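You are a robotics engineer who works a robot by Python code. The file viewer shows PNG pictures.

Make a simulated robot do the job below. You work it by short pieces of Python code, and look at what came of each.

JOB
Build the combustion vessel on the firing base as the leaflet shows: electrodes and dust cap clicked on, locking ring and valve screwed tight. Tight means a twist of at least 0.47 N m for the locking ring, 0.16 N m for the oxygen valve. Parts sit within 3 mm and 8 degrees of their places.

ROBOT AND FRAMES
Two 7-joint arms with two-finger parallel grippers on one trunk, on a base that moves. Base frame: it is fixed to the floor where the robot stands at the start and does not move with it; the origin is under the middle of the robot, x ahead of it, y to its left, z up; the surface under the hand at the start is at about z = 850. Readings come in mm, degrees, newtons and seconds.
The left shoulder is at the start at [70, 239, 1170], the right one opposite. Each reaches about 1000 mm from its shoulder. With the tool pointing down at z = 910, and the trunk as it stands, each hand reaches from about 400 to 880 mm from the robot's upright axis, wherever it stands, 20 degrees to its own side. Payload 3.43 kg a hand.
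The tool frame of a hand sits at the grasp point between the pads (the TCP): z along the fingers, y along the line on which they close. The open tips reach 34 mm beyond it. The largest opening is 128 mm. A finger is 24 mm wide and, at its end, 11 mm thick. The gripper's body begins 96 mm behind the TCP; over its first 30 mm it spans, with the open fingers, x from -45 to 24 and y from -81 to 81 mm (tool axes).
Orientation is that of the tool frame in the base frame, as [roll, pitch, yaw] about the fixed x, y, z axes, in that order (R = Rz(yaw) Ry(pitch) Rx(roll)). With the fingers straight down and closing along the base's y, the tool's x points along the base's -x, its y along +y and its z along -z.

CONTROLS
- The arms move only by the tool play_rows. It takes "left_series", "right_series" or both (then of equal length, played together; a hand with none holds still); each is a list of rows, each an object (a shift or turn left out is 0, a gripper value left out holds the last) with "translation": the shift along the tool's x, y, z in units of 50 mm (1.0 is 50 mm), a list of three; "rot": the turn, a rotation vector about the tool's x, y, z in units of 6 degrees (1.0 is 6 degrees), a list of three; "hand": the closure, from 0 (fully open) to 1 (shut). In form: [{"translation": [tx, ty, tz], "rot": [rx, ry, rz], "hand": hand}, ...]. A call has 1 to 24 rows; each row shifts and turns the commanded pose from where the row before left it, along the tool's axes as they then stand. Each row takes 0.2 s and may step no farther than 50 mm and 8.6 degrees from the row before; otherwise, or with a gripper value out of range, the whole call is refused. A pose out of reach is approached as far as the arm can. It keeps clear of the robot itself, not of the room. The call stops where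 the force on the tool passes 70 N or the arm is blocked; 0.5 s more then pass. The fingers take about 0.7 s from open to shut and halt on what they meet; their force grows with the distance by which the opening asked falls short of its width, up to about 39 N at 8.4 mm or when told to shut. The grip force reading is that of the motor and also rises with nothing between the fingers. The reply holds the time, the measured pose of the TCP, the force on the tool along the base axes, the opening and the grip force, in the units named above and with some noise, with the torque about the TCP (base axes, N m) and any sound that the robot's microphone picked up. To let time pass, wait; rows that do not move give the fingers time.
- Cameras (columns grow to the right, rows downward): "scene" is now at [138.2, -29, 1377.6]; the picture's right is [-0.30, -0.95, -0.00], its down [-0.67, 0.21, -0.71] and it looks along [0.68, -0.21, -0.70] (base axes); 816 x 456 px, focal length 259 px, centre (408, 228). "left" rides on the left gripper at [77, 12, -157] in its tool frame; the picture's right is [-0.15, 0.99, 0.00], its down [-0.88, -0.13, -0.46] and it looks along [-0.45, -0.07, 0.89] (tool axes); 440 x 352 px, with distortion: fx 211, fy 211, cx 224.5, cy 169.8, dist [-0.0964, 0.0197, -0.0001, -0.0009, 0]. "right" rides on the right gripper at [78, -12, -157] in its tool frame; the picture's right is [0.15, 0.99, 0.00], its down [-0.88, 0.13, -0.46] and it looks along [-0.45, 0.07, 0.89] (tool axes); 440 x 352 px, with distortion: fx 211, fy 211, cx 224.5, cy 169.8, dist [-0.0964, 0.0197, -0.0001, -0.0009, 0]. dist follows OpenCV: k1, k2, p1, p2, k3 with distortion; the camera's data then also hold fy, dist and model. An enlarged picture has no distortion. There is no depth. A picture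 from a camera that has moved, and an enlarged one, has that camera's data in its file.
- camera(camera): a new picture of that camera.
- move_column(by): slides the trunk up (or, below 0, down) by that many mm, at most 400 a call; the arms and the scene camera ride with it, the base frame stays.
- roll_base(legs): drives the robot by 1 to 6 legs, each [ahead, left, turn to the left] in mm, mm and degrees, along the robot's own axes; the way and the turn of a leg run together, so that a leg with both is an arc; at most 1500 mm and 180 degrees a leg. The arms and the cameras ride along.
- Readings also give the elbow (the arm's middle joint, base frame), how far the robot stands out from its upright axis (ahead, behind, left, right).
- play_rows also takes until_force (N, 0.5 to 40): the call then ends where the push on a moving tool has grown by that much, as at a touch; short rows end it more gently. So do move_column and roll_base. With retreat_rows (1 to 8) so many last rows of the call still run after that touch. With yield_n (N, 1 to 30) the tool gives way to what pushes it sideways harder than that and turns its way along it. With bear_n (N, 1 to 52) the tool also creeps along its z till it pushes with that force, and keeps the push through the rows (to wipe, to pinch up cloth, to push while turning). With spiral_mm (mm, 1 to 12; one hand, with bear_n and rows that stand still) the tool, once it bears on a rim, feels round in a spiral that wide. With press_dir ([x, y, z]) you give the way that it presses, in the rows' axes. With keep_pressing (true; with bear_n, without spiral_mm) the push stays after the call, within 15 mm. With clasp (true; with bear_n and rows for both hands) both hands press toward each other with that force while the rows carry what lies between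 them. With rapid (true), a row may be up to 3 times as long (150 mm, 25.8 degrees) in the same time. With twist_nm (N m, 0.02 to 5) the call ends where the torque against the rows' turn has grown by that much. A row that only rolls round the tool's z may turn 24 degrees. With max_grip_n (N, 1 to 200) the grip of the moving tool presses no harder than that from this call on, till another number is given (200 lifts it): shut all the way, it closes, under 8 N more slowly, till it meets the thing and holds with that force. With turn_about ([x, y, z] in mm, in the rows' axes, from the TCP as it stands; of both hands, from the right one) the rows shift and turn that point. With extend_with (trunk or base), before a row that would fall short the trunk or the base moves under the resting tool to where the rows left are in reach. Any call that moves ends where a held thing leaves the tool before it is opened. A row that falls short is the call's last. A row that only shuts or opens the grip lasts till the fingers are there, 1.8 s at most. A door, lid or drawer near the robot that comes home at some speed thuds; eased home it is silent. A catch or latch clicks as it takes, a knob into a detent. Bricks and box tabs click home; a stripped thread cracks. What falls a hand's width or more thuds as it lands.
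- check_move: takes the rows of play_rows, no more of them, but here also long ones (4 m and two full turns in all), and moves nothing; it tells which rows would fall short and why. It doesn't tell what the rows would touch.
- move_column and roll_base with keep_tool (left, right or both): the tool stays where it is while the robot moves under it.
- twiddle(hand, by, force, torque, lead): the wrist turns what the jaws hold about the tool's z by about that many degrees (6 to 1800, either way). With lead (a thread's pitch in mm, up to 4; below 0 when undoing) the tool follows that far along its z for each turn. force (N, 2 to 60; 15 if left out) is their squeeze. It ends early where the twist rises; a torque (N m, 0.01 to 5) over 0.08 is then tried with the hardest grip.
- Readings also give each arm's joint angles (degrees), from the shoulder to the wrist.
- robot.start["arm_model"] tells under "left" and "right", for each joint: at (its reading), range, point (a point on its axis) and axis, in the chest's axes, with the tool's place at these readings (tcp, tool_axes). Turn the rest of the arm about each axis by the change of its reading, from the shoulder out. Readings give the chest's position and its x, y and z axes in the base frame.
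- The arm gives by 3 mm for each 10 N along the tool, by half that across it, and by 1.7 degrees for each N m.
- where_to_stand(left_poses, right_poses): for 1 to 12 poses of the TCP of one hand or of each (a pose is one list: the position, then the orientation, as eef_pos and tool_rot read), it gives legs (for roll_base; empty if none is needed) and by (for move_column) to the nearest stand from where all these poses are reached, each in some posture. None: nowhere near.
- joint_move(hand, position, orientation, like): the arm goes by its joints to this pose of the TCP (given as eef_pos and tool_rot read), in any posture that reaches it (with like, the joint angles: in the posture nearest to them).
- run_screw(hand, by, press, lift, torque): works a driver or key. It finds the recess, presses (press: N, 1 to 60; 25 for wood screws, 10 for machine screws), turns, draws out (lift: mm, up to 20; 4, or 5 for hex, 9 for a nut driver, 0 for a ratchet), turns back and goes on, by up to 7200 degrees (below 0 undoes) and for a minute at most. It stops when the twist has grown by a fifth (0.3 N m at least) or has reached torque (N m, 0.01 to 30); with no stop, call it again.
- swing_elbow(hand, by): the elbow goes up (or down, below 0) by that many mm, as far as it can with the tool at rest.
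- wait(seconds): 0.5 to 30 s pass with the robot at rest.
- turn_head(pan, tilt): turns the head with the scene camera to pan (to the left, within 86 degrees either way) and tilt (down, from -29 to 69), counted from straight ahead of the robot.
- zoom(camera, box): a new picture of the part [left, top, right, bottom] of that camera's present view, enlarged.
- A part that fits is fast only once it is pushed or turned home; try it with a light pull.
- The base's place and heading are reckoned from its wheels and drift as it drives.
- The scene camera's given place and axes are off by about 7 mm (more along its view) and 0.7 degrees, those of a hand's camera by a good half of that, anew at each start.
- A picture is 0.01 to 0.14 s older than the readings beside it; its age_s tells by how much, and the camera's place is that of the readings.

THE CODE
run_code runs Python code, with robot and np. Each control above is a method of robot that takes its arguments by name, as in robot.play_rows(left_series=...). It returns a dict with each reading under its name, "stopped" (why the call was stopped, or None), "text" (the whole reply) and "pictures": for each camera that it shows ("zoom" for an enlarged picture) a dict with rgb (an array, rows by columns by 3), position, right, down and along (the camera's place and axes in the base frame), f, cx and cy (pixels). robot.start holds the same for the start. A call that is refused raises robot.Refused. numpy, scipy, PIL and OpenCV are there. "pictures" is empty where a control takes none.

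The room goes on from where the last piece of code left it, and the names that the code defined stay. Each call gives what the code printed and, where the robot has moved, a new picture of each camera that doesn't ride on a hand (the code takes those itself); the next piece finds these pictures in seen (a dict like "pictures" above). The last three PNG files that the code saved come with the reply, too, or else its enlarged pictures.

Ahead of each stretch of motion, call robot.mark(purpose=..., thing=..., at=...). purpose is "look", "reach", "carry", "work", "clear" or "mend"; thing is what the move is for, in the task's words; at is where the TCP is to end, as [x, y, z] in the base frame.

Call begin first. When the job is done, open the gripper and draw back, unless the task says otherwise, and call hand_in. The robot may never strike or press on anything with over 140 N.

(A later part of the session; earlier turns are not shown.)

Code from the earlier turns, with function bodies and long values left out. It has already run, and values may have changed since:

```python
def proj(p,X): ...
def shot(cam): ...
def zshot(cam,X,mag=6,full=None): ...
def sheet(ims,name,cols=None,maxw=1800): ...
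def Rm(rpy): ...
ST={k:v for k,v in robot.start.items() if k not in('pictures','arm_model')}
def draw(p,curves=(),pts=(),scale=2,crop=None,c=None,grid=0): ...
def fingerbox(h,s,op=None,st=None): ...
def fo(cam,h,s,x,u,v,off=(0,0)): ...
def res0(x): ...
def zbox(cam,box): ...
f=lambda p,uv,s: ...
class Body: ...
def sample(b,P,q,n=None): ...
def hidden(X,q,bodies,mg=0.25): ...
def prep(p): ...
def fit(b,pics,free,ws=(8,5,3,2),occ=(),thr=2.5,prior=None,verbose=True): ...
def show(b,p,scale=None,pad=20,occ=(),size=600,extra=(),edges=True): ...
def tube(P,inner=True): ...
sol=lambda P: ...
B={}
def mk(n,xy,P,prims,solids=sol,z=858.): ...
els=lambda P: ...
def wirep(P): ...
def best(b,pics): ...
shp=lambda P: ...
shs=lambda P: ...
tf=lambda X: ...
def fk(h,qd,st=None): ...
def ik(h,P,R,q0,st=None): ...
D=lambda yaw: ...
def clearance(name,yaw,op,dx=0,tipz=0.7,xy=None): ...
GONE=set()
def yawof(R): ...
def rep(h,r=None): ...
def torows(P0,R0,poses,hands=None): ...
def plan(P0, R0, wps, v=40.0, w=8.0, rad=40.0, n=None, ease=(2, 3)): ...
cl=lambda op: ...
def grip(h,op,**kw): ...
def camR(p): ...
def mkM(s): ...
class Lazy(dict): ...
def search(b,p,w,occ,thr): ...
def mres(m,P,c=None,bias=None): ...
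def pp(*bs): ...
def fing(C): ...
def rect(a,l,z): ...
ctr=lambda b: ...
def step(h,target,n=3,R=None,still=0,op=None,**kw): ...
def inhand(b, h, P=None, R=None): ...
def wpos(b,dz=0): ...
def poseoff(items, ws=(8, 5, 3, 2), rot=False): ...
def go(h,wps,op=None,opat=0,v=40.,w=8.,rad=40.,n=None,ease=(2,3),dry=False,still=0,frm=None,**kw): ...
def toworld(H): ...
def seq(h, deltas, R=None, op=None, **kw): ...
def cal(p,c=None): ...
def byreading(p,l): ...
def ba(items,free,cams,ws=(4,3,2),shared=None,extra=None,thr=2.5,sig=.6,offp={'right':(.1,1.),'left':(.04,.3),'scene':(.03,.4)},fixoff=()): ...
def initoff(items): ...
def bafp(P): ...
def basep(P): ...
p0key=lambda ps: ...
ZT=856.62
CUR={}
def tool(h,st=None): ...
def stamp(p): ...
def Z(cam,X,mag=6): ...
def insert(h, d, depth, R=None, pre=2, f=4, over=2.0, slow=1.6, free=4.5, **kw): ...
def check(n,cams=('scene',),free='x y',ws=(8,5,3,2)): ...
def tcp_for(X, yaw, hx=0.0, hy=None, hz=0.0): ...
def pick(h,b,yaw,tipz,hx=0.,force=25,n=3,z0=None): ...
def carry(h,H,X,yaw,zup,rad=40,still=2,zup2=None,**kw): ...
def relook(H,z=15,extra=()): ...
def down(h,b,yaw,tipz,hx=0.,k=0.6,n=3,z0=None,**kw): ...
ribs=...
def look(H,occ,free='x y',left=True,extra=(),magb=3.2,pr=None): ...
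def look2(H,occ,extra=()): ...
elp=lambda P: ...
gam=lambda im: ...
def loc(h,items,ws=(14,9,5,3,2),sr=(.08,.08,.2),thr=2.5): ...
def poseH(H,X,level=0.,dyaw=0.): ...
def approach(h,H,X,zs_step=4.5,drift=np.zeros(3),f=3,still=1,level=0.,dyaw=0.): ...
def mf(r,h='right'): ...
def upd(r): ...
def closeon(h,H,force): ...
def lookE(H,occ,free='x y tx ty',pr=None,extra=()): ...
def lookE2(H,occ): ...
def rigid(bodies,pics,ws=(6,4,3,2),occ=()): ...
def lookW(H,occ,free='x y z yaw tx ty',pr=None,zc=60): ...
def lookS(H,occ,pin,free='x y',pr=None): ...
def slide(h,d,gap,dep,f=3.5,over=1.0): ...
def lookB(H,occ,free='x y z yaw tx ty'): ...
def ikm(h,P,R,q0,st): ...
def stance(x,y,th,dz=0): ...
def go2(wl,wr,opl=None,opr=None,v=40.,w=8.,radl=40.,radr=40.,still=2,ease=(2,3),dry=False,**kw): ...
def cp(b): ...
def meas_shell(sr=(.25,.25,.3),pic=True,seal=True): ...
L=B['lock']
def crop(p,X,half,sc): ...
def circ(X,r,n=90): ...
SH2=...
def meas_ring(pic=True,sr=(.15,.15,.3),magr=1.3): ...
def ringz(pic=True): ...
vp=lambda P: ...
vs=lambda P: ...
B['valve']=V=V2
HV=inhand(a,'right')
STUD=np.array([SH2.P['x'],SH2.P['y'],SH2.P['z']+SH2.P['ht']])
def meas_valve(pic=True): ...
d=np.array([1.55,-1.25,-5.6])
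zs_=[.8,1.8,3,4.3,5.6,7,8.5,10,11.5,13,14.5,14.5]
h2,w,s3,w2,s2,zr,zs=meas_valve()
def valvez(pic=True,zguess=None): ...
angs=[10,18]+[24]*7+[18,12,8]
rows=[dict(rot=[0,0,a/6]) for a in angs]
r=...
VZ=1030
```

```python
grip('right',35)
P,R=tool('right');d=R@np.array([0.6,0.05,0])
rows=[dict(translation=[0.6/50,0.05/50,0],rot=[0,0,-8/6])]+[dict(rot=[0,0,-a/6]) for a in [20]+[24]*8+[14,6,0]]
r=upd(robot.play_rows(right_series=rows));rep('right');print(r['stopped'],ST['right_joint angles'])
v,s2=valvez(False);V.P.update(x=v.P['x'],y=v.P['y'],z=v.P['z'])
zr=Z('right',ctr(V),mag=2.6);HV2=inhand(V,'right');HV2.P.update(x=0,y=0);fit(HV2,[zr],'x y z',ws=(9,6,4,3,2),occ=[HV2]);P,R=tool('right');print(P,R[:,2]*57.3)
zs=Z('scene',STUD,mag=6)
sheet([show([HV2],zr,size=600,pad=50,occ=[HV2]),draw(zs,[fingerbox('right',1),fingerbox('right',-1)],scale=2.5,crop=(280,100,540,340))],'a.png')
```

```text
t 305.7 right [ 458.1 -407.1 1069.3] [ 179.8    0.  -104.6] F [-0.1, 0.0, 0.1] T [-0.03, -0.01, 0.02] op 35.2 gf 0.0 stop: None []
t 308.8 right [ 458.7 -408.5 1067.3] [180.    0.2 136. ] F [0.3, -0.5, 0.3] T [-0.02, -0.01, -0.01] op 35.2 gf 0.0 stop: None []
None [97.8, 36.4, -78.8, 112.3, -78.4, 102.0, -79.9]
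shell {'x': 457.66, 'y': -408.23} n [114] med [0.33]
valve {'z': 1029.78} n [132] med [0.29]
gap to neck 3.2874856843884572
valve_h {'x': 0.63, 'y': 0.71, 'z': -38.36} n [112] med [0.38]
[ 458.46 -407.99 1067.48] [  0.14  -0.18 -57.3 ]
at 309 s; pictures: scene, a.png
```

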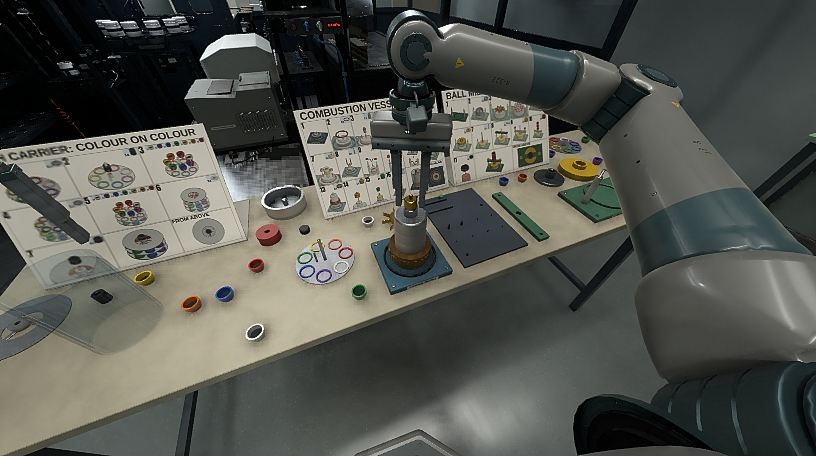

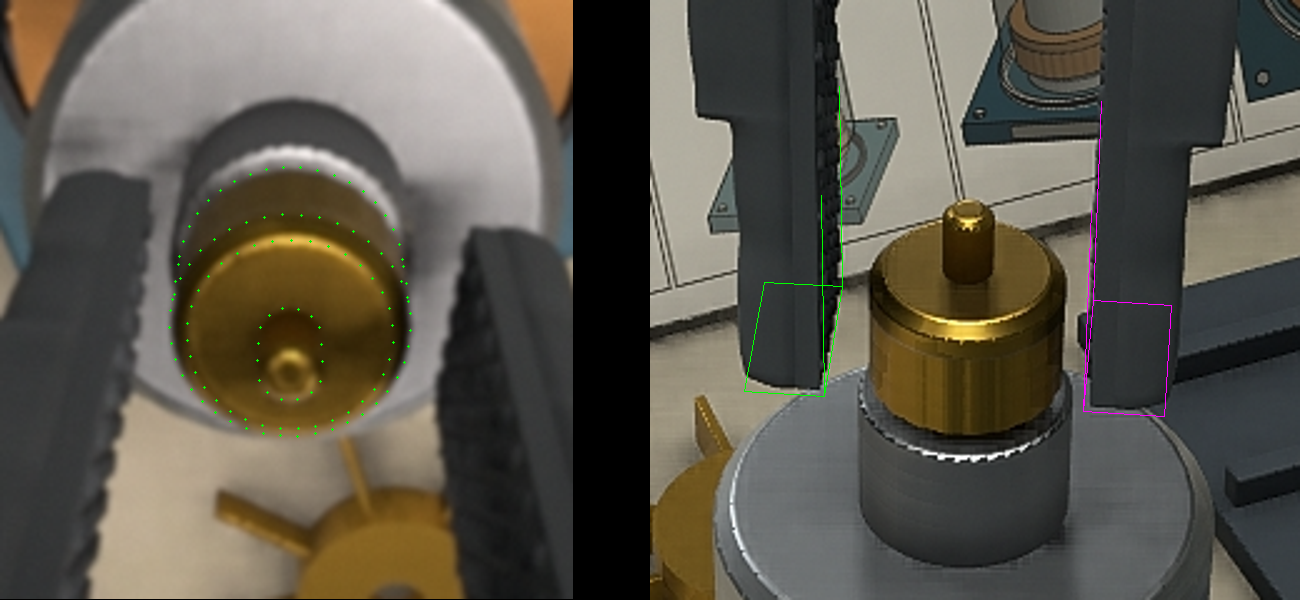

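```python
r=upd(robot.play_rows(right_series=[dict(translation=[0.45/50,-0.7/50,-1.5/50])]));rep('right')
r=upd(robot.twiddle(hand='right',by=1300,force=15,torque=0.23,lead=1.15));print(r['text'])
VZ=1027;v,s2=valvez()
```

```text
t 309.3 right [ 458.2 -407.5 1068.9] [180.    0.4 135.9] F [-0.1, -0.8, 0.1] T [0.05, 0.01, 0.02] op 35.2 gf 0.0 stop: None []
time_s: 364.6
left_eef_pos: [693.3, 156.8, 1094.4]
left_tool_rot: [-179.9, 0.0, -179.9]
left_wrist_force: [0.3, 0.3, 0.2]
left_mean force: [-0.01, -0.13, -0.23]
left_torque: [0.0, 0.0, -0.01]
left_opening: 127.6
left_gripper_force: 0.0
left_joint angles: [110.3, 66.3, -92.1, 100.5, -78.9, 104.4, -122.9]
left_elbow: [485.2, 414.3, 1243.1]
right_eef_pos: [457.5, -407.5, 1067.1]
right_tool_rot: [179.6, -0.4, 36.2]
right_wrist_force: [-0.5, 0.6, 0.4]
right_mean force: [0.05, 0.13, 0.01]
right_torque: [0.01, 0.0, 0.02]
right_opening: 40.8
right_gripper_force: 0.0
right_joint angles: [88.9, 34.5, -66.4, 112.9, -82.4, 111.1, 21.7]
right_elbow: [258.1, -650.9, 1177.0]
trunk travel left (down, up): [-653.0, 287.0]
robot x, y, heading: [14.2, -65.9, -21.5]
stands out: [602.0, 299.0, 693.0, 535.0]
chest position: [20.9, -68.5, 1172.3]
chest axes: [[0.9302, -0.367, -0.0039], [0.367, 0.9302, -0.001], [0.004, -0.0005, 1.0]]
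head pan, tilt: [-17.4, 44.4]
fingers rolled: 857.0
strokes: 7
stopped: the twist at the wrist rose to the torque asked for
shell {'x': 457.67, 'y': -408.26} n [107] med [0.25]
valve {'z': 1026.76} n [40] med [0.3]
gap to neck 0.26713488823315856
at 365 s; pictures: scene, a.png
```

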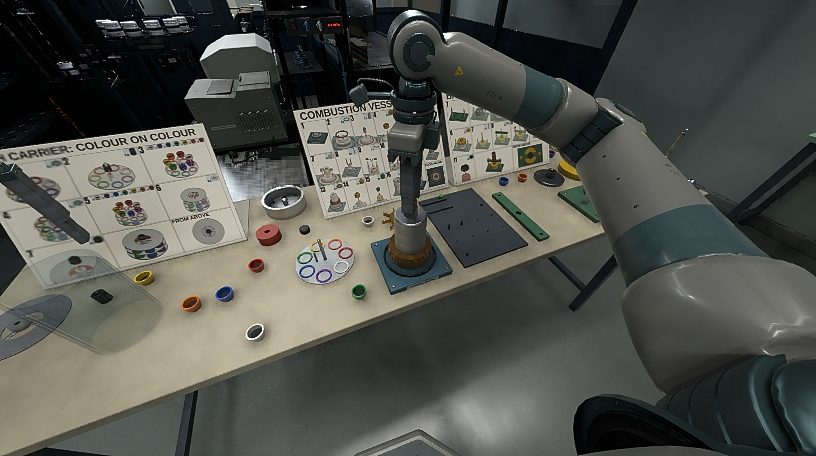

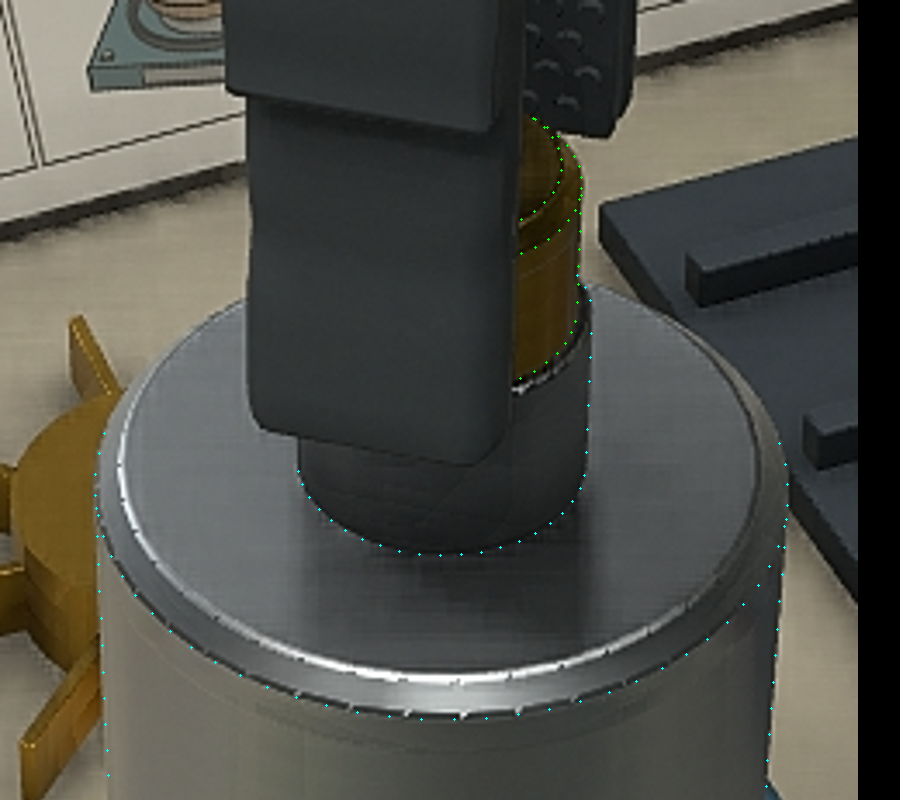

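```python
V.P.update(x=457.7,y=-408.0,z=1026.8);SH2.P.update(x=457.7,y=-408.0,z=898.7)
K=B['cap'];cC,ps2=check('cap');zc=ps2[0];uv=proj(cal(zc),ctr(K))
print(type(ribs),[ (b.name,b.P) for b in ribs] if isinstance(ribs,(list,tuple)) else ribs.P, tf([cC.P['x'],cC.P['y']]))
sheet([draw(zc,[],[],scale=6,crop=(uv[0]-80,uv[1]-50,uv[0]+70,uv[1]+70),grid=20),show([cC],zc,size=720,pad=30)],'a.png')
```

```text
cap {'x': 584.53, 'y': -640.11} n [20] med [0.29]
   shift [ 0.2  -0.15]
<class 'list'> [('rib', {'tx': 0.0, 'ty': 0.0, 'yaw': np.float64(-16.39687645118892), 'x': np.float64(542.4201907450473), 'y': np.float64(-599.9236663058191), 'z': 856.62, 'a': 2.5274361196143063, 'l': 41.50035269270061, 'h': 7.590909966138609}), ('rib', {'tx': 0.0, 'ty': 0.0, 'yaw': np.float64(-16.39687645118892), 'x': np.float64(580.8053598509101), 'y': np.float64(-611.4039546828883), 'z': 856.62, 'a': 2.5579143313574058, 'l': 41.60624019228236, 'h': 7.4176373544765015})] [ 188.18 -186.03]
at 365 s; pictures: a.png
```

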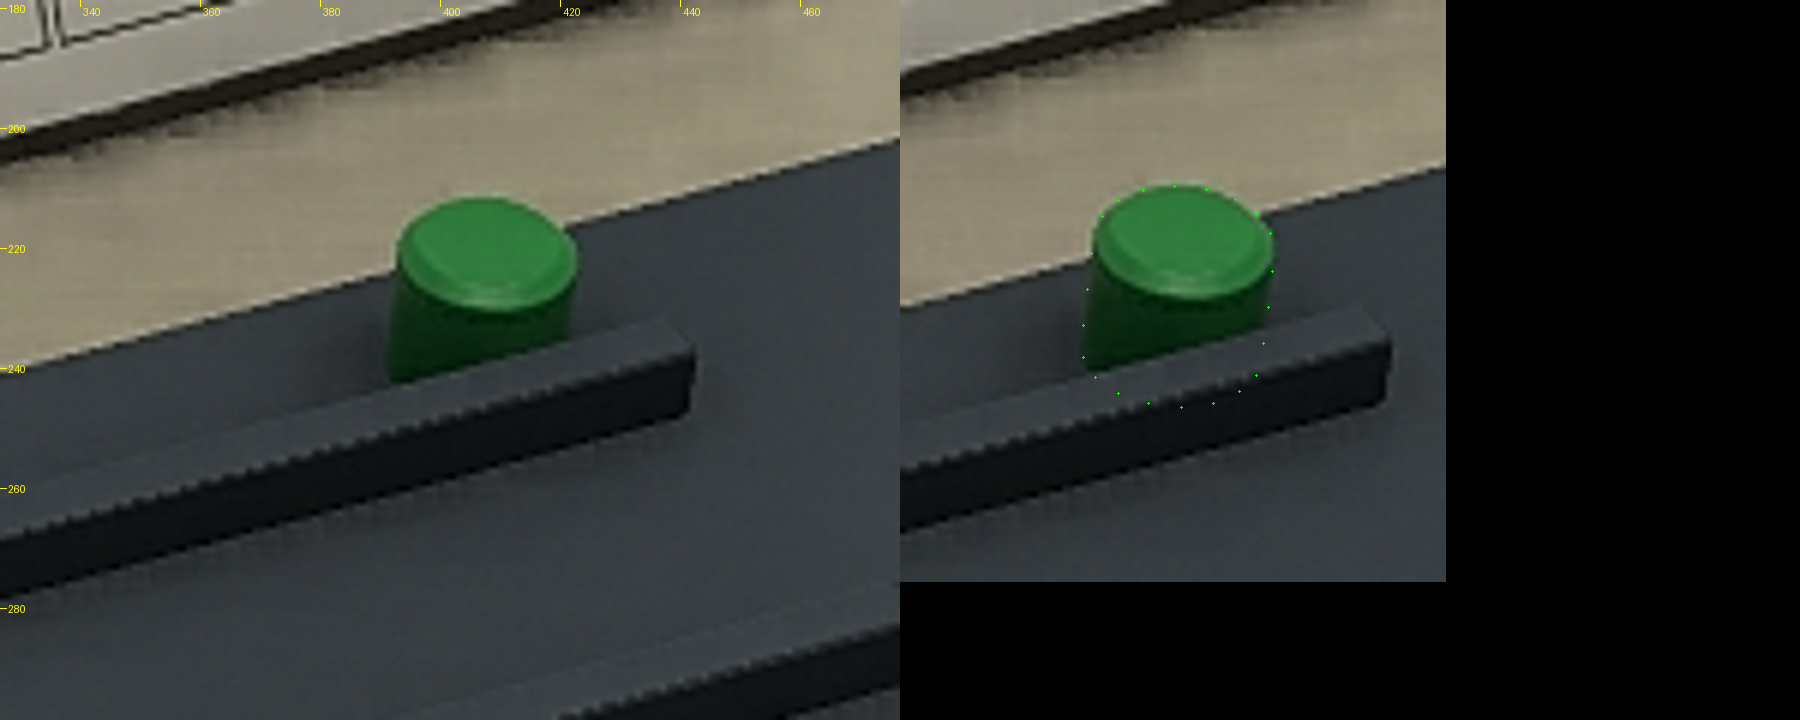

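```python
kp=lambda P:[('c',P['r'],P['hc'],-180,180),('c',P['r'],0,-85,85),('s',P['r'],0,P['r'],P['hc'])]
ks=lambda P:[(P['r'],0,P['hc'])]
K2=Body('cap',dict(cC.P,r=8.0,hc=12.6,h=14.),kp,ks);RB=ribs
fit(K2,[zc],'x y r',ws=(3,2),occ=[K2]+list(RB));B['cap']=K=K2;print(tf([K.P['x'],K.P['y']]))
P,R=tool('right');T=tcp_for([K.P['x'],K.P['y'],ZT],163.5,5.2,-.2,-(34.3+18))
W=[([P[0],P[1],1118],42),([T[0]-15,T[1]+22,1075],135),([T[0],T[1],975],163.5),(T,163.5)]
ps_=plan(P,R,[(np.array(p,float),D(y)) for p,y in W],38,8.2,[22,70,35],None,(2,4))
for p,Rr in ps_:print(np.round(tf(p)),np.round(p[2]-34.3),round(yawof(Rr)),end=' | ')
go('right',W,rad=[22,70,35],v=38,w=8.2,ease=(2,4),dry=True)
```

```text
cap {'x': 584.33, 'y': -639.74, 'r': 7.84} n [30] med [0.19]
[ 187.89 -185.73]
[-1.  0.] 1045.0 38 | [ 0. -1.] 1070.0 41 | [ 12. -12.] 1080.0 49 | [ 27. -27.] 1077.0 57 | [ 42. -41.] 1073.0 65 | [ 56. -56.] 1070.0 73 | [ 71. -70.] 1066.0 81 | [ 86. -85.] 1062.0 89 | [101. -99.] 1058.0 97 | [ 116. -114.] 1055.0 104 | [ 130. -128.] 1051.0 112 | [ 144. -142.] 1045.0 120 | [ 157. -154.] 1036.0 128 | [ 169. -165.] 1024.0 136 | [ 178. -174.] 1006.0 144 | [ 185. -179.] 980.0 152 | [ 190. -184.] 948.0 160 | [ 193. -186.] 919.0 163 | [ 193. -186.] 897.0 163 | [ 193. -186.] 882.0 163 | [ 193. -186.] 875.0 164 | 21 rows every row is in reach
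at 365 s; pictures: scene
```

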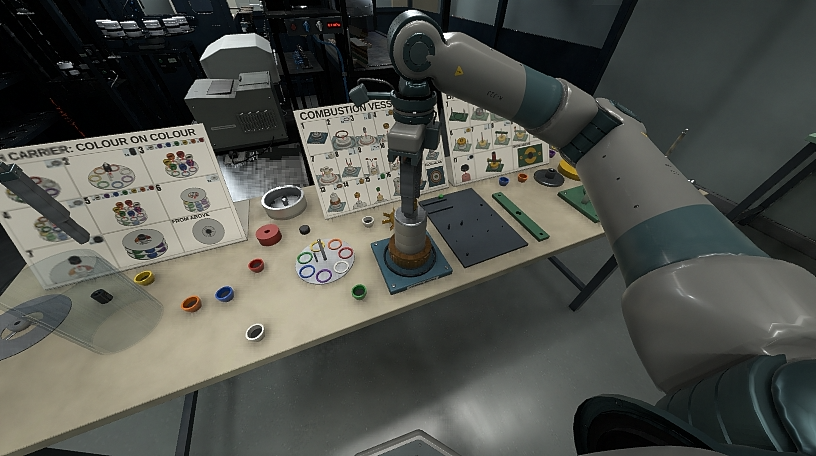

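```python
robot.mark(purpose='reach',thing='dust cap',at=[589,-641,894])
r=go('right',W,rad=[22,70,35],v=38,w=8.2,ease=(2,4),op={5:28},still=2)
def meas_cap():
    zr=Z('right',ctr(K),mag=3.5);zc=Z('scene',ctr(K),mag=6)
    a=cp(K);fit(a,[zr],'x y',ws=(14,9,5,3,2),occ=[a]+list(RB));H=inhand(a,'right');print({k:round(float(H.P[k]),2) for k in 'xyz'})
    rb=cp(RB[1]);fit(rb,[zr],'x',ws=(9,5,3,2),occ=[a]);P,R=tool('right');e=-R[:,0]
    print('rib far face to pad edge',(P-np.array([rb.P['x'],rb.P['y'],P[2]]))@e-11.2-rb.P['a'])
    uv=proj(cal(zc),ctr(K))
    sheet([show([a,rb],zr,size=900,pad=60,occ=[a]),draw(zc,[fingerbox('right',1),fingerbox('right',-1)],scale=4,crop=(uv[0]-80,uv[1]-90,uv[0]+80,uv[1]+60))],'a.png')
    return a,H,zr,zc
a,HK,zr,zc=meas_cap()
zs=Z('scene',STUD+[0,0,5],mag=6);v=cp(V);fit(v,[zs],'x y',ws=(4,3,2),occ=[v]);s2=cp(SH2);fit(s2,[zs],'x y',ws=(4,3,2),occ=[v,s2,L])
sheet([show([v,s2],zs,size=1100,occ=[v,s2,L]).crop((0,0,900,700))],'b.png')
```

```text
t 369.8 right [ 589.8 -641.1  910. ] [179.7   0.  163.7] F [-0.3, 0.3, 0.2] T [0.05, -0.01, 0.01] op 27.6 gf 0.1 stop: None []
   at [ 590.62 -640.4   909.98] err [1.36 1.02 1.06] rot [ 0.24 -0.02  0.24] rows 23
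cap {'x': 584.43, 'y': -638.91} n [46] med [0.74]
{'x': 6.32, 'y': 0.53, 'z': -53.36}
rib {'x': 580.74} n [87] med [0.3]
rib far face to pad edge 3.8399617837299758
valve {'x': 457.58, 'y': -408.23} n [132] med [0.36]
shell {'x': 457.59, 'y': -408.21} n [114] med [0.3]
at 370 s; pictures: scene, a.png, b.png
```

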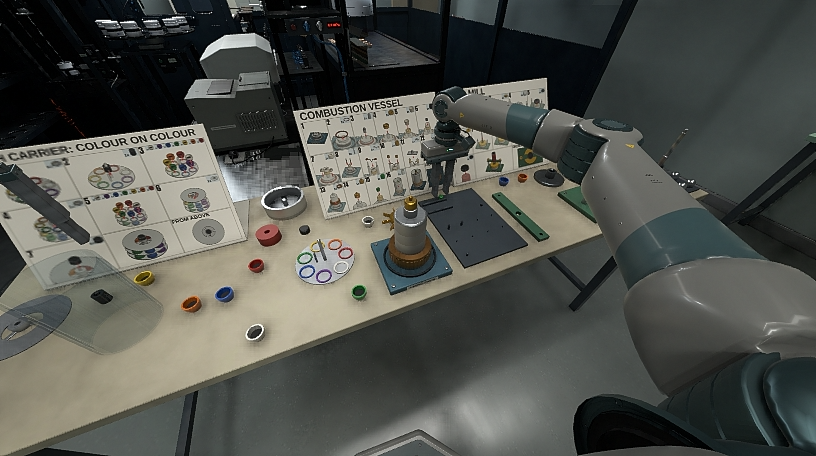

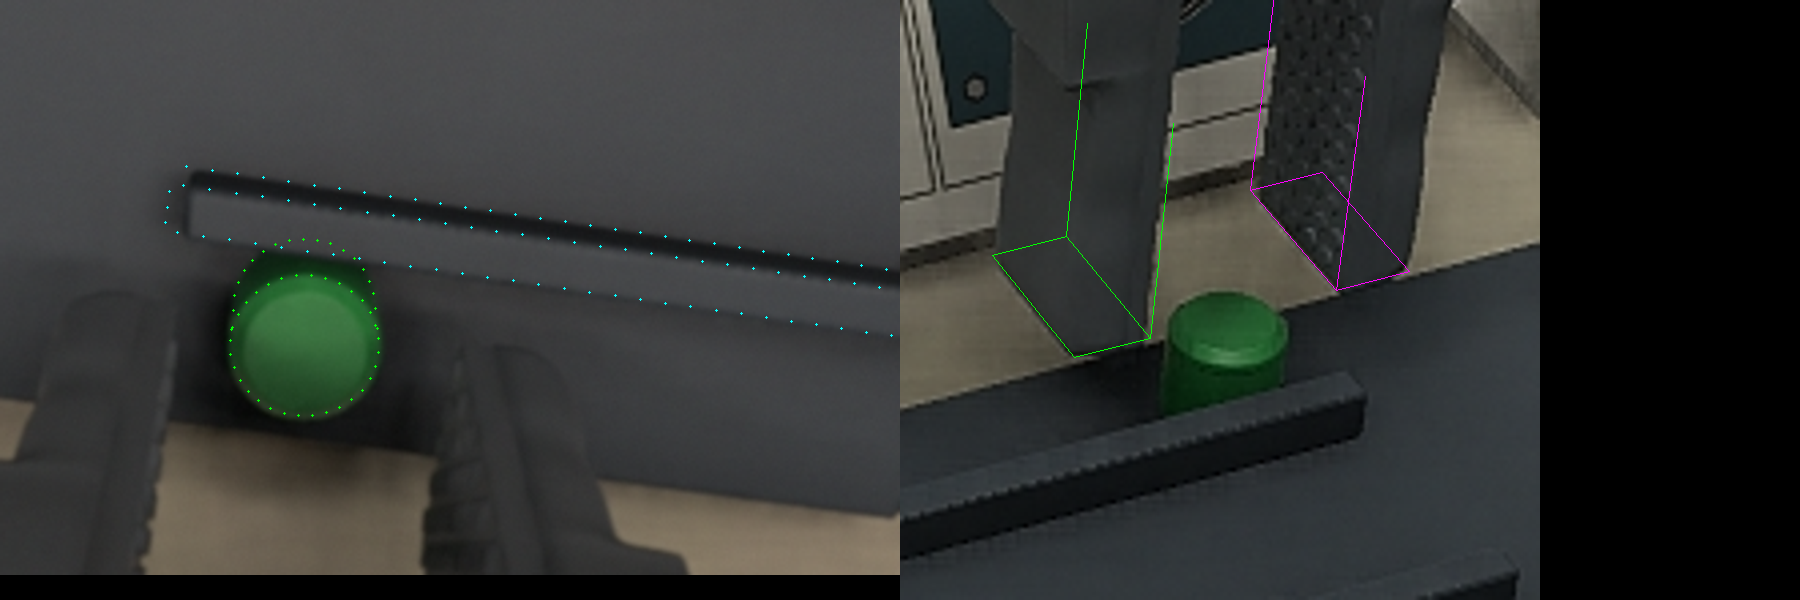

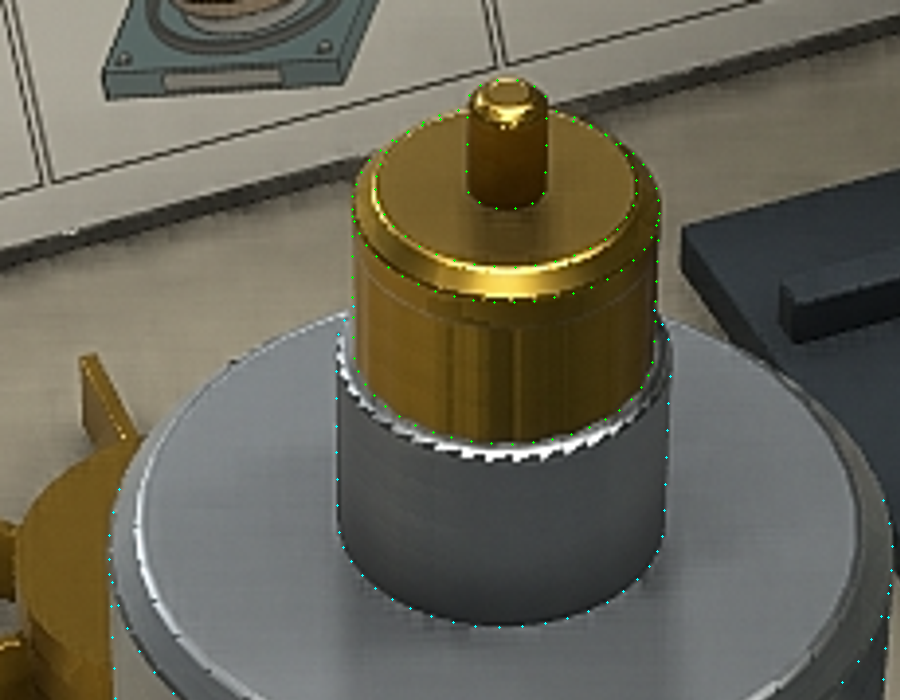

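```python
P,R=tool('right');d=R@np.array([0.95,-0.6,0]);d[2]=0;Dz=P[2]-(ZT+34.3+3.5)
r=seq('right',[d*.7-[0,0,3],d-[0,0,7.5],d-[0,0,12],d-[0,0,Dz],d-[0,0,Dz]],until_force=4,op={0:24});print(r['stopped'])
a,HK,zr,zc=meas_cap()
```

```text
t 371.1 right [ 589.8 -641.8  893.7] [179.7   0.  163.7] F [-0.7, -0.4, -0.2] T [-0.01, 0.0, 0.0] op 23.6 gf 0.0 stop: None []
   at [ 590.55 -640.63  893.93] moved [ -0.07  -0.23 -16.05] rot [-0.02 -0.03 -0.02]
None
cap {'x': 584.85, 'y': -639.59} n [49] med [0.58]
{'x': 5.75, 'y': 0.76, 'z': -37.3}
rib {'x': 581.37} n [82] med [0.3]
rib far face to pad edge 3.2472225006656927
at 371 s; pictures: scene, a.png
```

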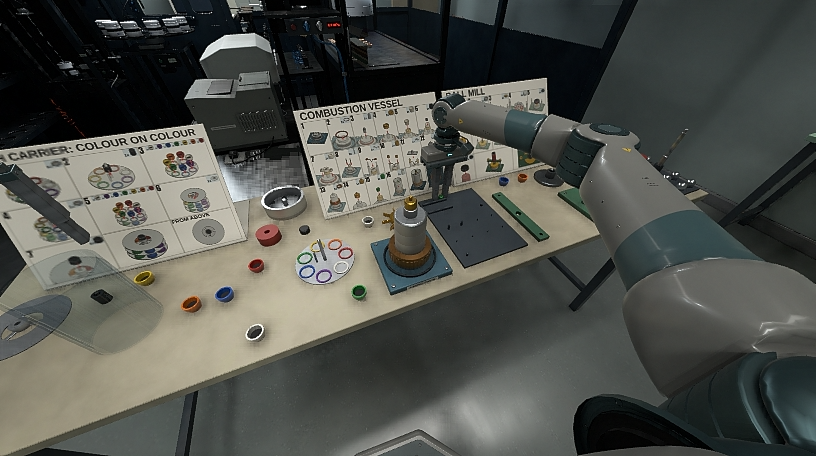

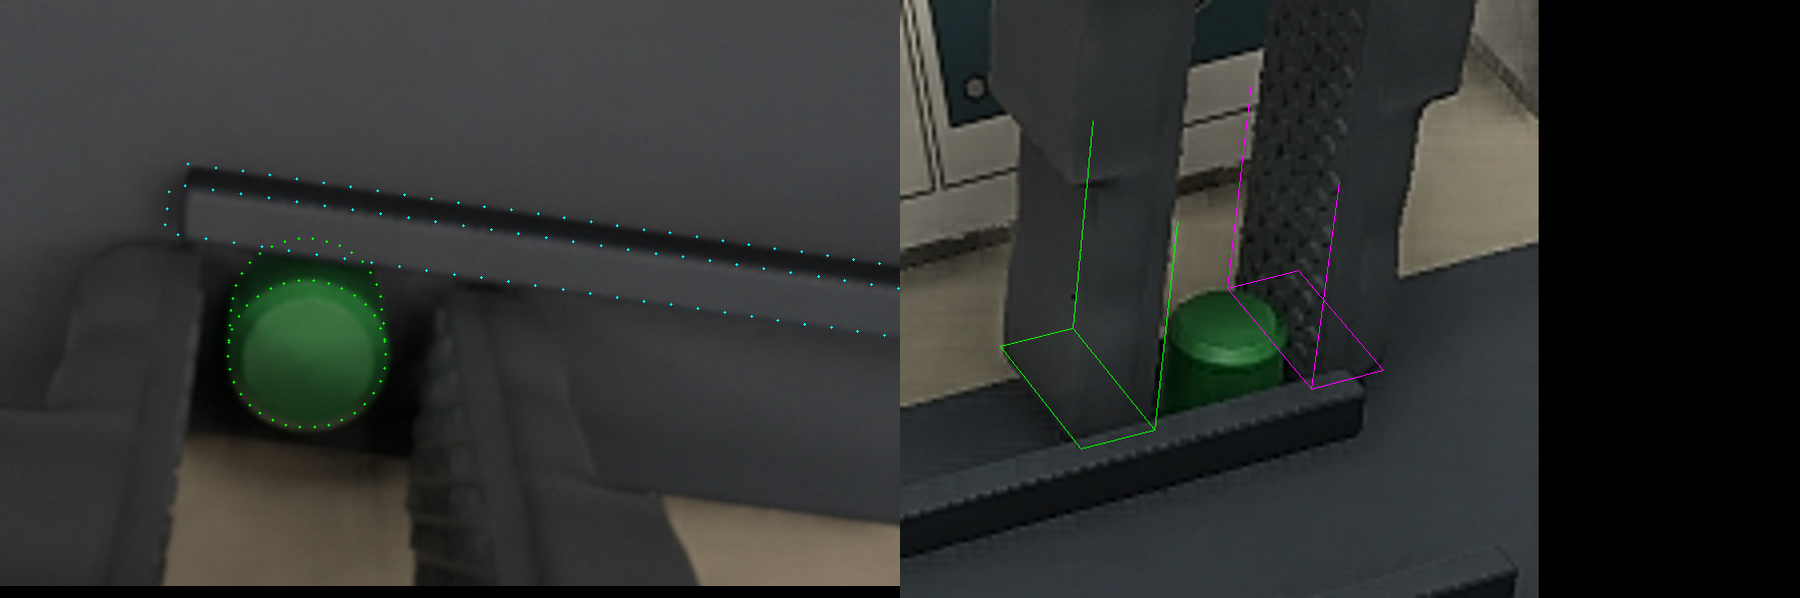

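```python
r=upd(robot.play_rows(right_series=[dict(translation=[0.7/50,-0.8/50,0]),dict(hand=1.0)],max_grip_n=34));rep('right');GONE.add('cap')
zr=Z('right',ctr(K),mag=3.5);HK.P.update(x=5.,y=-.2);fit(HK,[zr],'x y',ws=(8,5,3,2),occ=[HK])
NIP=np.array([457.7,-408.0,V.P['z']+V.P['h2']])
P,R=tool('right');T=tcp_for(NIP+[0,0,7],166,HK.P['x'],HK.P['y'],HK.P['z'])
W=[([P[0]+1,P[1],935],163.5),([P[0]-25,P[1]+45,1118],164),([T[0],T[1],1122],166),(T,166)]
ps_=plan(P,R,[(np.array(p,float),D(y)) for p,y in W],36,8.2,[15,90,20],None,(3,4))
for p,Rr in ps_:print(np.round(tf(p)),np.round(p[2]-37.3),end=' | ')
go('right',W,rad=[15,90,20],v=36,ease=(3,4),dry=True)
sheet([show([HK],zr,size=700,pad=60,occ=[HK])],'a.png')
```

```text
t 372.2 right [ 589.5 -641.9  893.6] [179.8  -0.1 163.7] F [0.1, -0.3, -0.1] T [-0.02, -0.01, 0.0] op 15.1 gf 32.9 stop: None []
cap_h {'x': 5.58, 'y': -0.32} n [36] med [0.49]
[ 194. -185.] 865.0 | [ 194. -185.] 883.0 | [ 192. -183.] 909.0 | [ 186. -176.] 942.0 | [ 179. -169.] 976.0 | [ 171. -162.] 1010.0 | [ 159. -151.] 1040.0 | [ 141. -133.] 1064.0 | [ 118. -111.] 1078.0 | [ 93. -86.] 1082.0 | [ 68. -62.] 1083.0 | [ 43. -37.] 1084.0 | [ 23. -18.] 1084.0 | [ 9. -3.] 1081.0 | [ 6. -0.] 1069.0 | [ 6. -0.] 1062.0 | 16 rows every row is in reach
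at 372 s; pictures: scene, a.png
```

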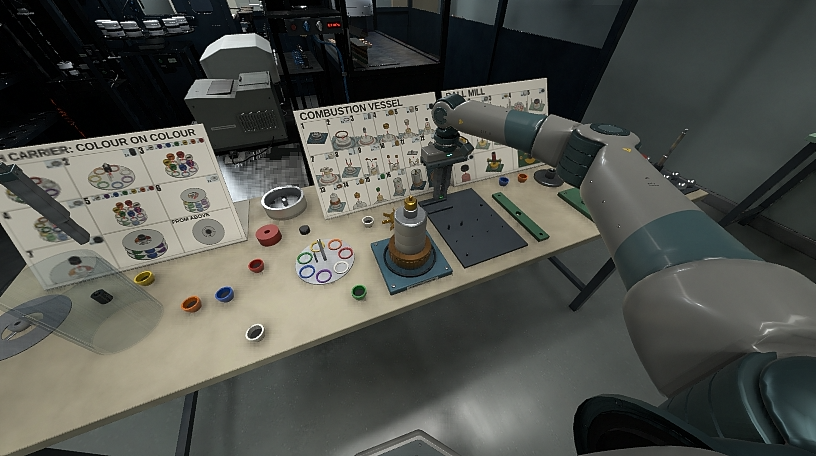

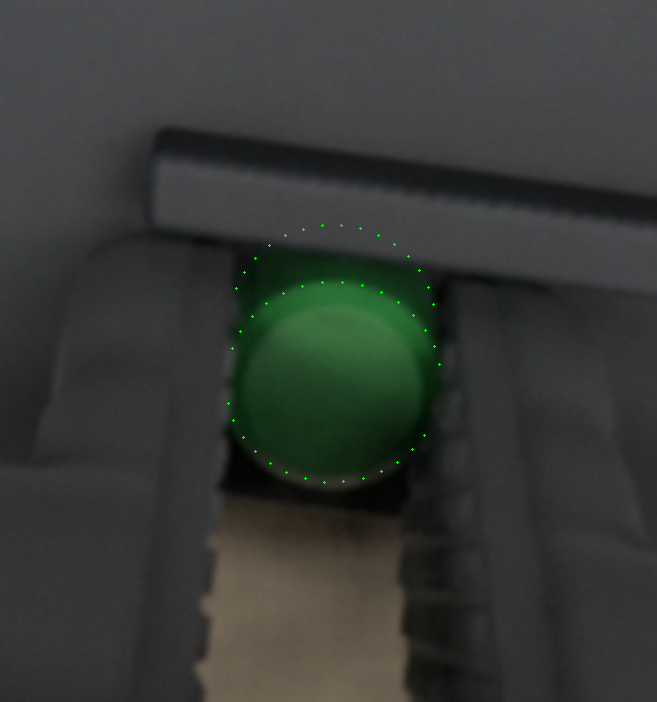

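```python
robot.mark(purpose='carry',thing='dust cap',at=[463,-409,1082])
r=go('right',W,rad=[15,90,20],v=36,ease=(3,4),still=2);print(ST['right_joint angles'])
def meas_k(pic=True,free='x y z'):
    CUR.pop('right',None)
    zr=Z('right',wpos(HK,-8),mag=3);zs=Z('scene',wpos(HK,-15),mag=6)
    h2=cp(HK);fit(h2,[zr],'x y',ws=(4,3,2),occ=[h2])
    w=toworld(h2);print('reported',{k:round(float(w.P[k]),2) for k in['x','y','z','tx','ty']})
    v3=cp(V);fit(v3,[zr],'x y',ws=(9,6,4,3,2),occ=[v3,h2]);s3=cp(SH2);fit(s3,[zr],'x y',ws=(9,6,4,3,2),occ=[v3,h2,s3,L])
    v2=cp(V);fit(v2,[zs],'x y',ws=(5,3,2),occ=[v2,h2])
    w2=cp(w);fit(w2,[zs],'x y',ws=(9,6,4,3,2),occ=[w2])
    print('rel hand cam',w.P['x']-v3.P['x'],w.P['y']-v3.P['y'],' rel scene',w2.P['x']-v2.P['x'],w2.P['y']-v2.P['y'])
    if pic:sheet([show([h2,v3],zr,size=800,pad=50,occ=[v3,h2]),show([w2,v2],zs,size=800,pad=30,occ=[v2,w2])],'a.png')
    return h2,w,v3,w2,v2,zr,zs
h2,w,v3,w2,v2,zr,zs=meas_k()
```

```text
t 376.3 right [ 461.3 -410.3 1098. ] [-179.9    0.1  165.9] F [-1.0, -0.2, 0.2] T [-0.01, -0.03, 0.0] op 15.1 gf 32.6 stop: None []
   at [ 461.98 -409.66 1098.69] err [-1.06  0.   -0.51] rot [-0.16 -0.04 -0.19] rows 18
[108.0, 36.6, -87.9, 109.8, -72.2, 96.9, -112.8]
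cap_h {'x': 5.59, 'y': -0.29} n [36] med [0.2]
reported {'x': 456.66, 'y': -408.11, 'z': 1061.38, 'tx': -0.16, 'ty': -0.04}
valve {'x': 458.98, 'y': -407.73} n [59] med [0.53]
shell {'x': 458.9, 'y': -407.71} n [120] med [0.23]
valve {'x': 457.56, 'y': -408.23} n [129] med [0.37]
cap {'x': 455.99, 'y': -409.79} n [27] med [0.29]
rel hand cam -2.3139132318472093 -0.38408542655565725  rel scene -1.5704811448396754 -1.566013498968175
at 376 s; pictures: scene, a.png
```

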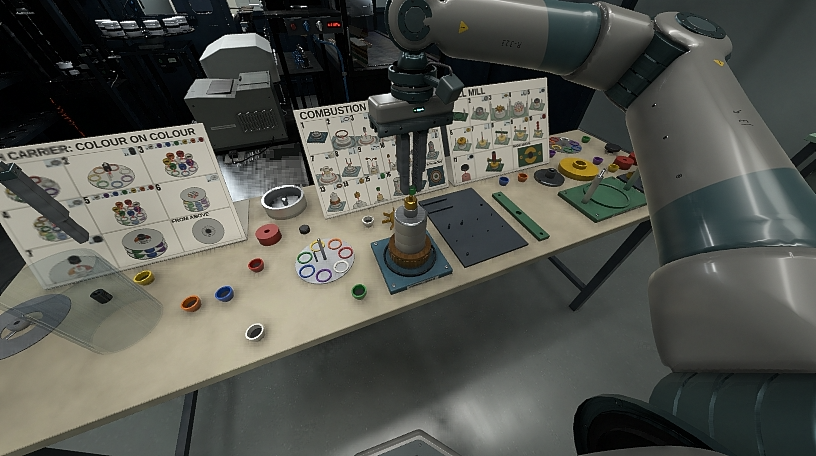

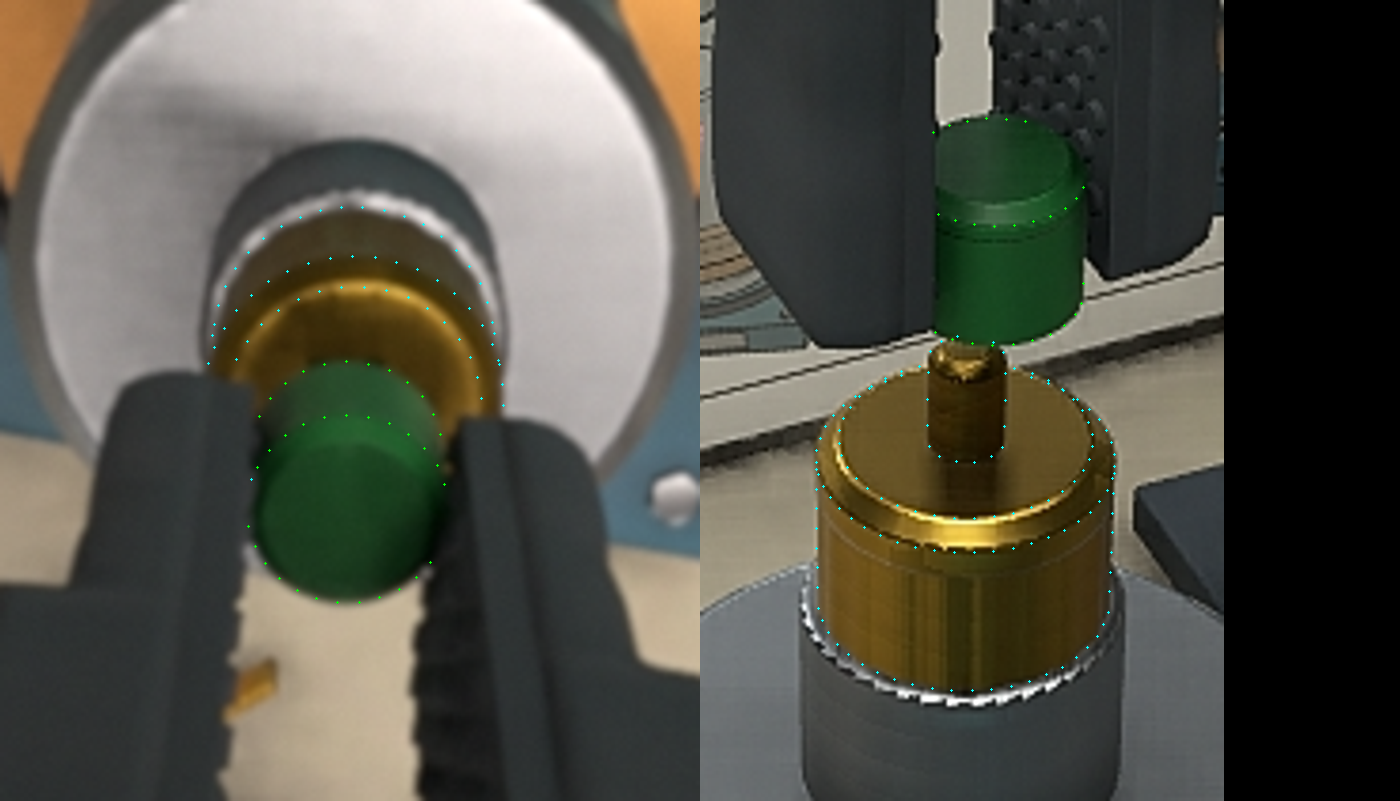

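```python
def fuse(w,v3,w2,v2,zr,zs):
    X=np.array([w.P['x'],w.P['y'],w.P['z']+6]);a=np.array([w.P['x']-v3.P['x'],w.P['y']-v3.P['y']]);b=np.array([w2.P['x']-v2.P['x'],w2.P['y']-v2.P['y']])
    ua=cal(zr)['position']-X;ua=ua[:2]/ua[2];ub=cal(zs)['position']-X;ub=ub[:2]/ub[2]
    dz=((a-b)@(ub-ua))/((ub-ua)@(ub-ua));o=(a+dz*ua+b+dz*ub)/2;print('fused offset',o,'dz',round(dz,2),'mismatch',a+dz*ua-b-dz*ub);return o,dz
o,dz=fuse(w,v3,w2,v2,zr,zs)
d=np.r_[-o*.85,-5.5];r=seq('right',[d*[.6,.6,.4],d*[1,1,.85],d,d])
h2,w,v3,w2,v2,zr,zs=meas_k();o,dz=fuse(w,v3,w2,v2,zr,zs);print('gap',w.P['z']+dz-NIP[2])
```

```text
fused offset [-2.88 -0.38] dz 1.3 mismatch [0.11 0.09]
t 377.2 right [ 462.8 -411.1 1094. ] [-179.9    0.   165.9] F [-0.4, 0.4, -0.3] T [-0.01, 0.0, -0.02] op 15.1 gf 32.3 stop: None []
   at [ 462.88 -410.02 1093.43] moved [ 0.9  -0.36 -5.26] rot [0.05 0.09 0.02]
cap_h {'x': 5.58, 'y': -0.29} n [36] med [0.23]
reported {'x': 457.52, 'y': -408.44, 'z': 1056.13, 'tx': -0.11, 'ty': 0.05}
valve {'x': 457.62, 'y': -407.53} n [60] med [0.44]
shell {'x': 457.5, 'y': -407.51} n [123] med [0.29]
valve {'x': 457.53, 'y': -408.24} n [115] med [0.46]
cap {'x': 458.27, 'y': -410.37} n [24] med [0.3]
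rel hand cam -0.1074309782896421 -0.9160568306323853  rel scene 0.7398871902013866 -2.1300419155907093
fused offset [-0.68 -0.89] dz 1.41 mismatch [0.06 0.05]
gap 2.6374574288647636
at 377 s; pictures: scene, a.png
```

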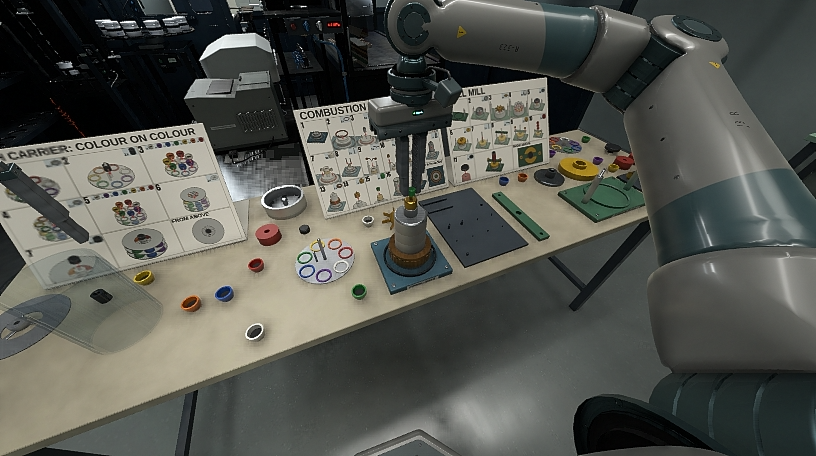

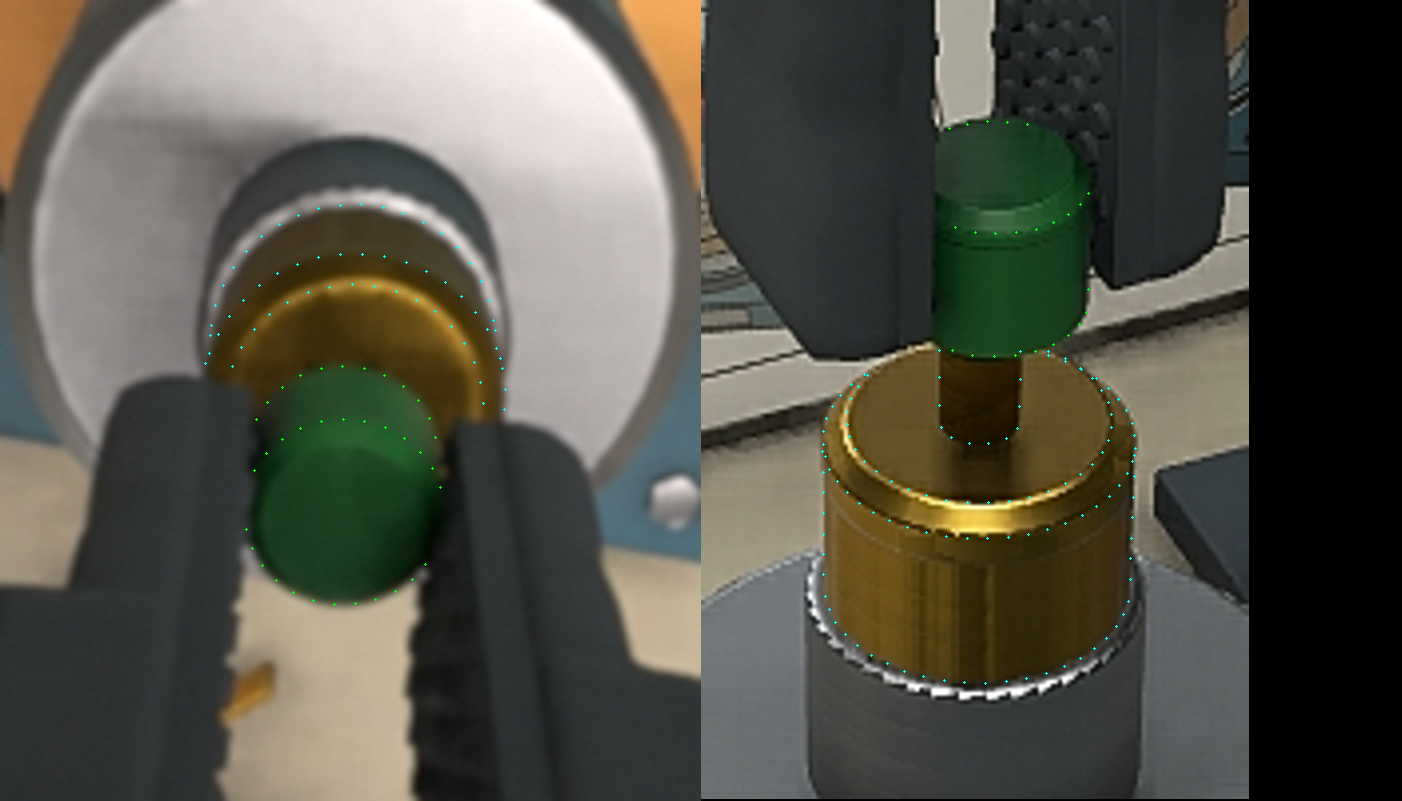

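```python
zs_=[.6,1.5,2.7,4,5.4,7,8.6,10.2,11.8,13.4,14.5,14.5]
r=seq('right',[[.55,.8,-z] for z in zs_],until_force=4);print(r['stopped'],r.get('heard'))
h2,w,v3,w2,v2,zr,zs=meas_k();o,dz=fuse(w,v3,w2,v2,zr,zs);print('gap to valve top',w.P['z']+1.35-(V.P['z']+V.P['h']))
```

```text
t 379.9 right [ 465.2 -408.6 1082.6] [-179.9   -0.2  165.7] F [-3.2, 1.1, -0.2] T [0.05, 0.09, 0.0] op 15.1 gf 32.5 stop: stopped in row 11 (right hand): the force on the tool changed by as much as was asked; the commanded pose now lies on the row's line, as far along as the tool got []
   at [ 464.89 -408.65 1081.58] moved [  2.01   1.37 -11.85] rot [ 0.07  0.17 -0.1 ]
stopped in row 11 (right hand): the force on the tool changed by as much as was asked; the commanded pose now lies on the row's line, as far along as the tool got None
cap_h {'x': 5.52, 'y': -0.21} n [35] med [0.2]
reported {'x': 459.46, 'y': -407.11, 'z': 1044.3, 'tx': -0.04, 'ty': 0.21}
valve {'x': 458.17, 'y': -407.19} n [56] med [0.64]
shell {'x': 458.21, 'y': -406.89} n [120] med [0.28]
valve {'x': 457.5, 'y': -408.28} n [76] med [0.27]
cap {'x': 459.9, 'y': -409.98} n [24] med [0.25]
rel hand cam 1.288978188997362 0.0770332159460736  rel scene 2.40085868510198 -1.6997000653269652
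fused offset [0.4  0.09] dz 2.08 mismatch [0.17 0.13]
gap to valve top 0.7477317610123464
at 380 s; pictures: scene, a.png
```

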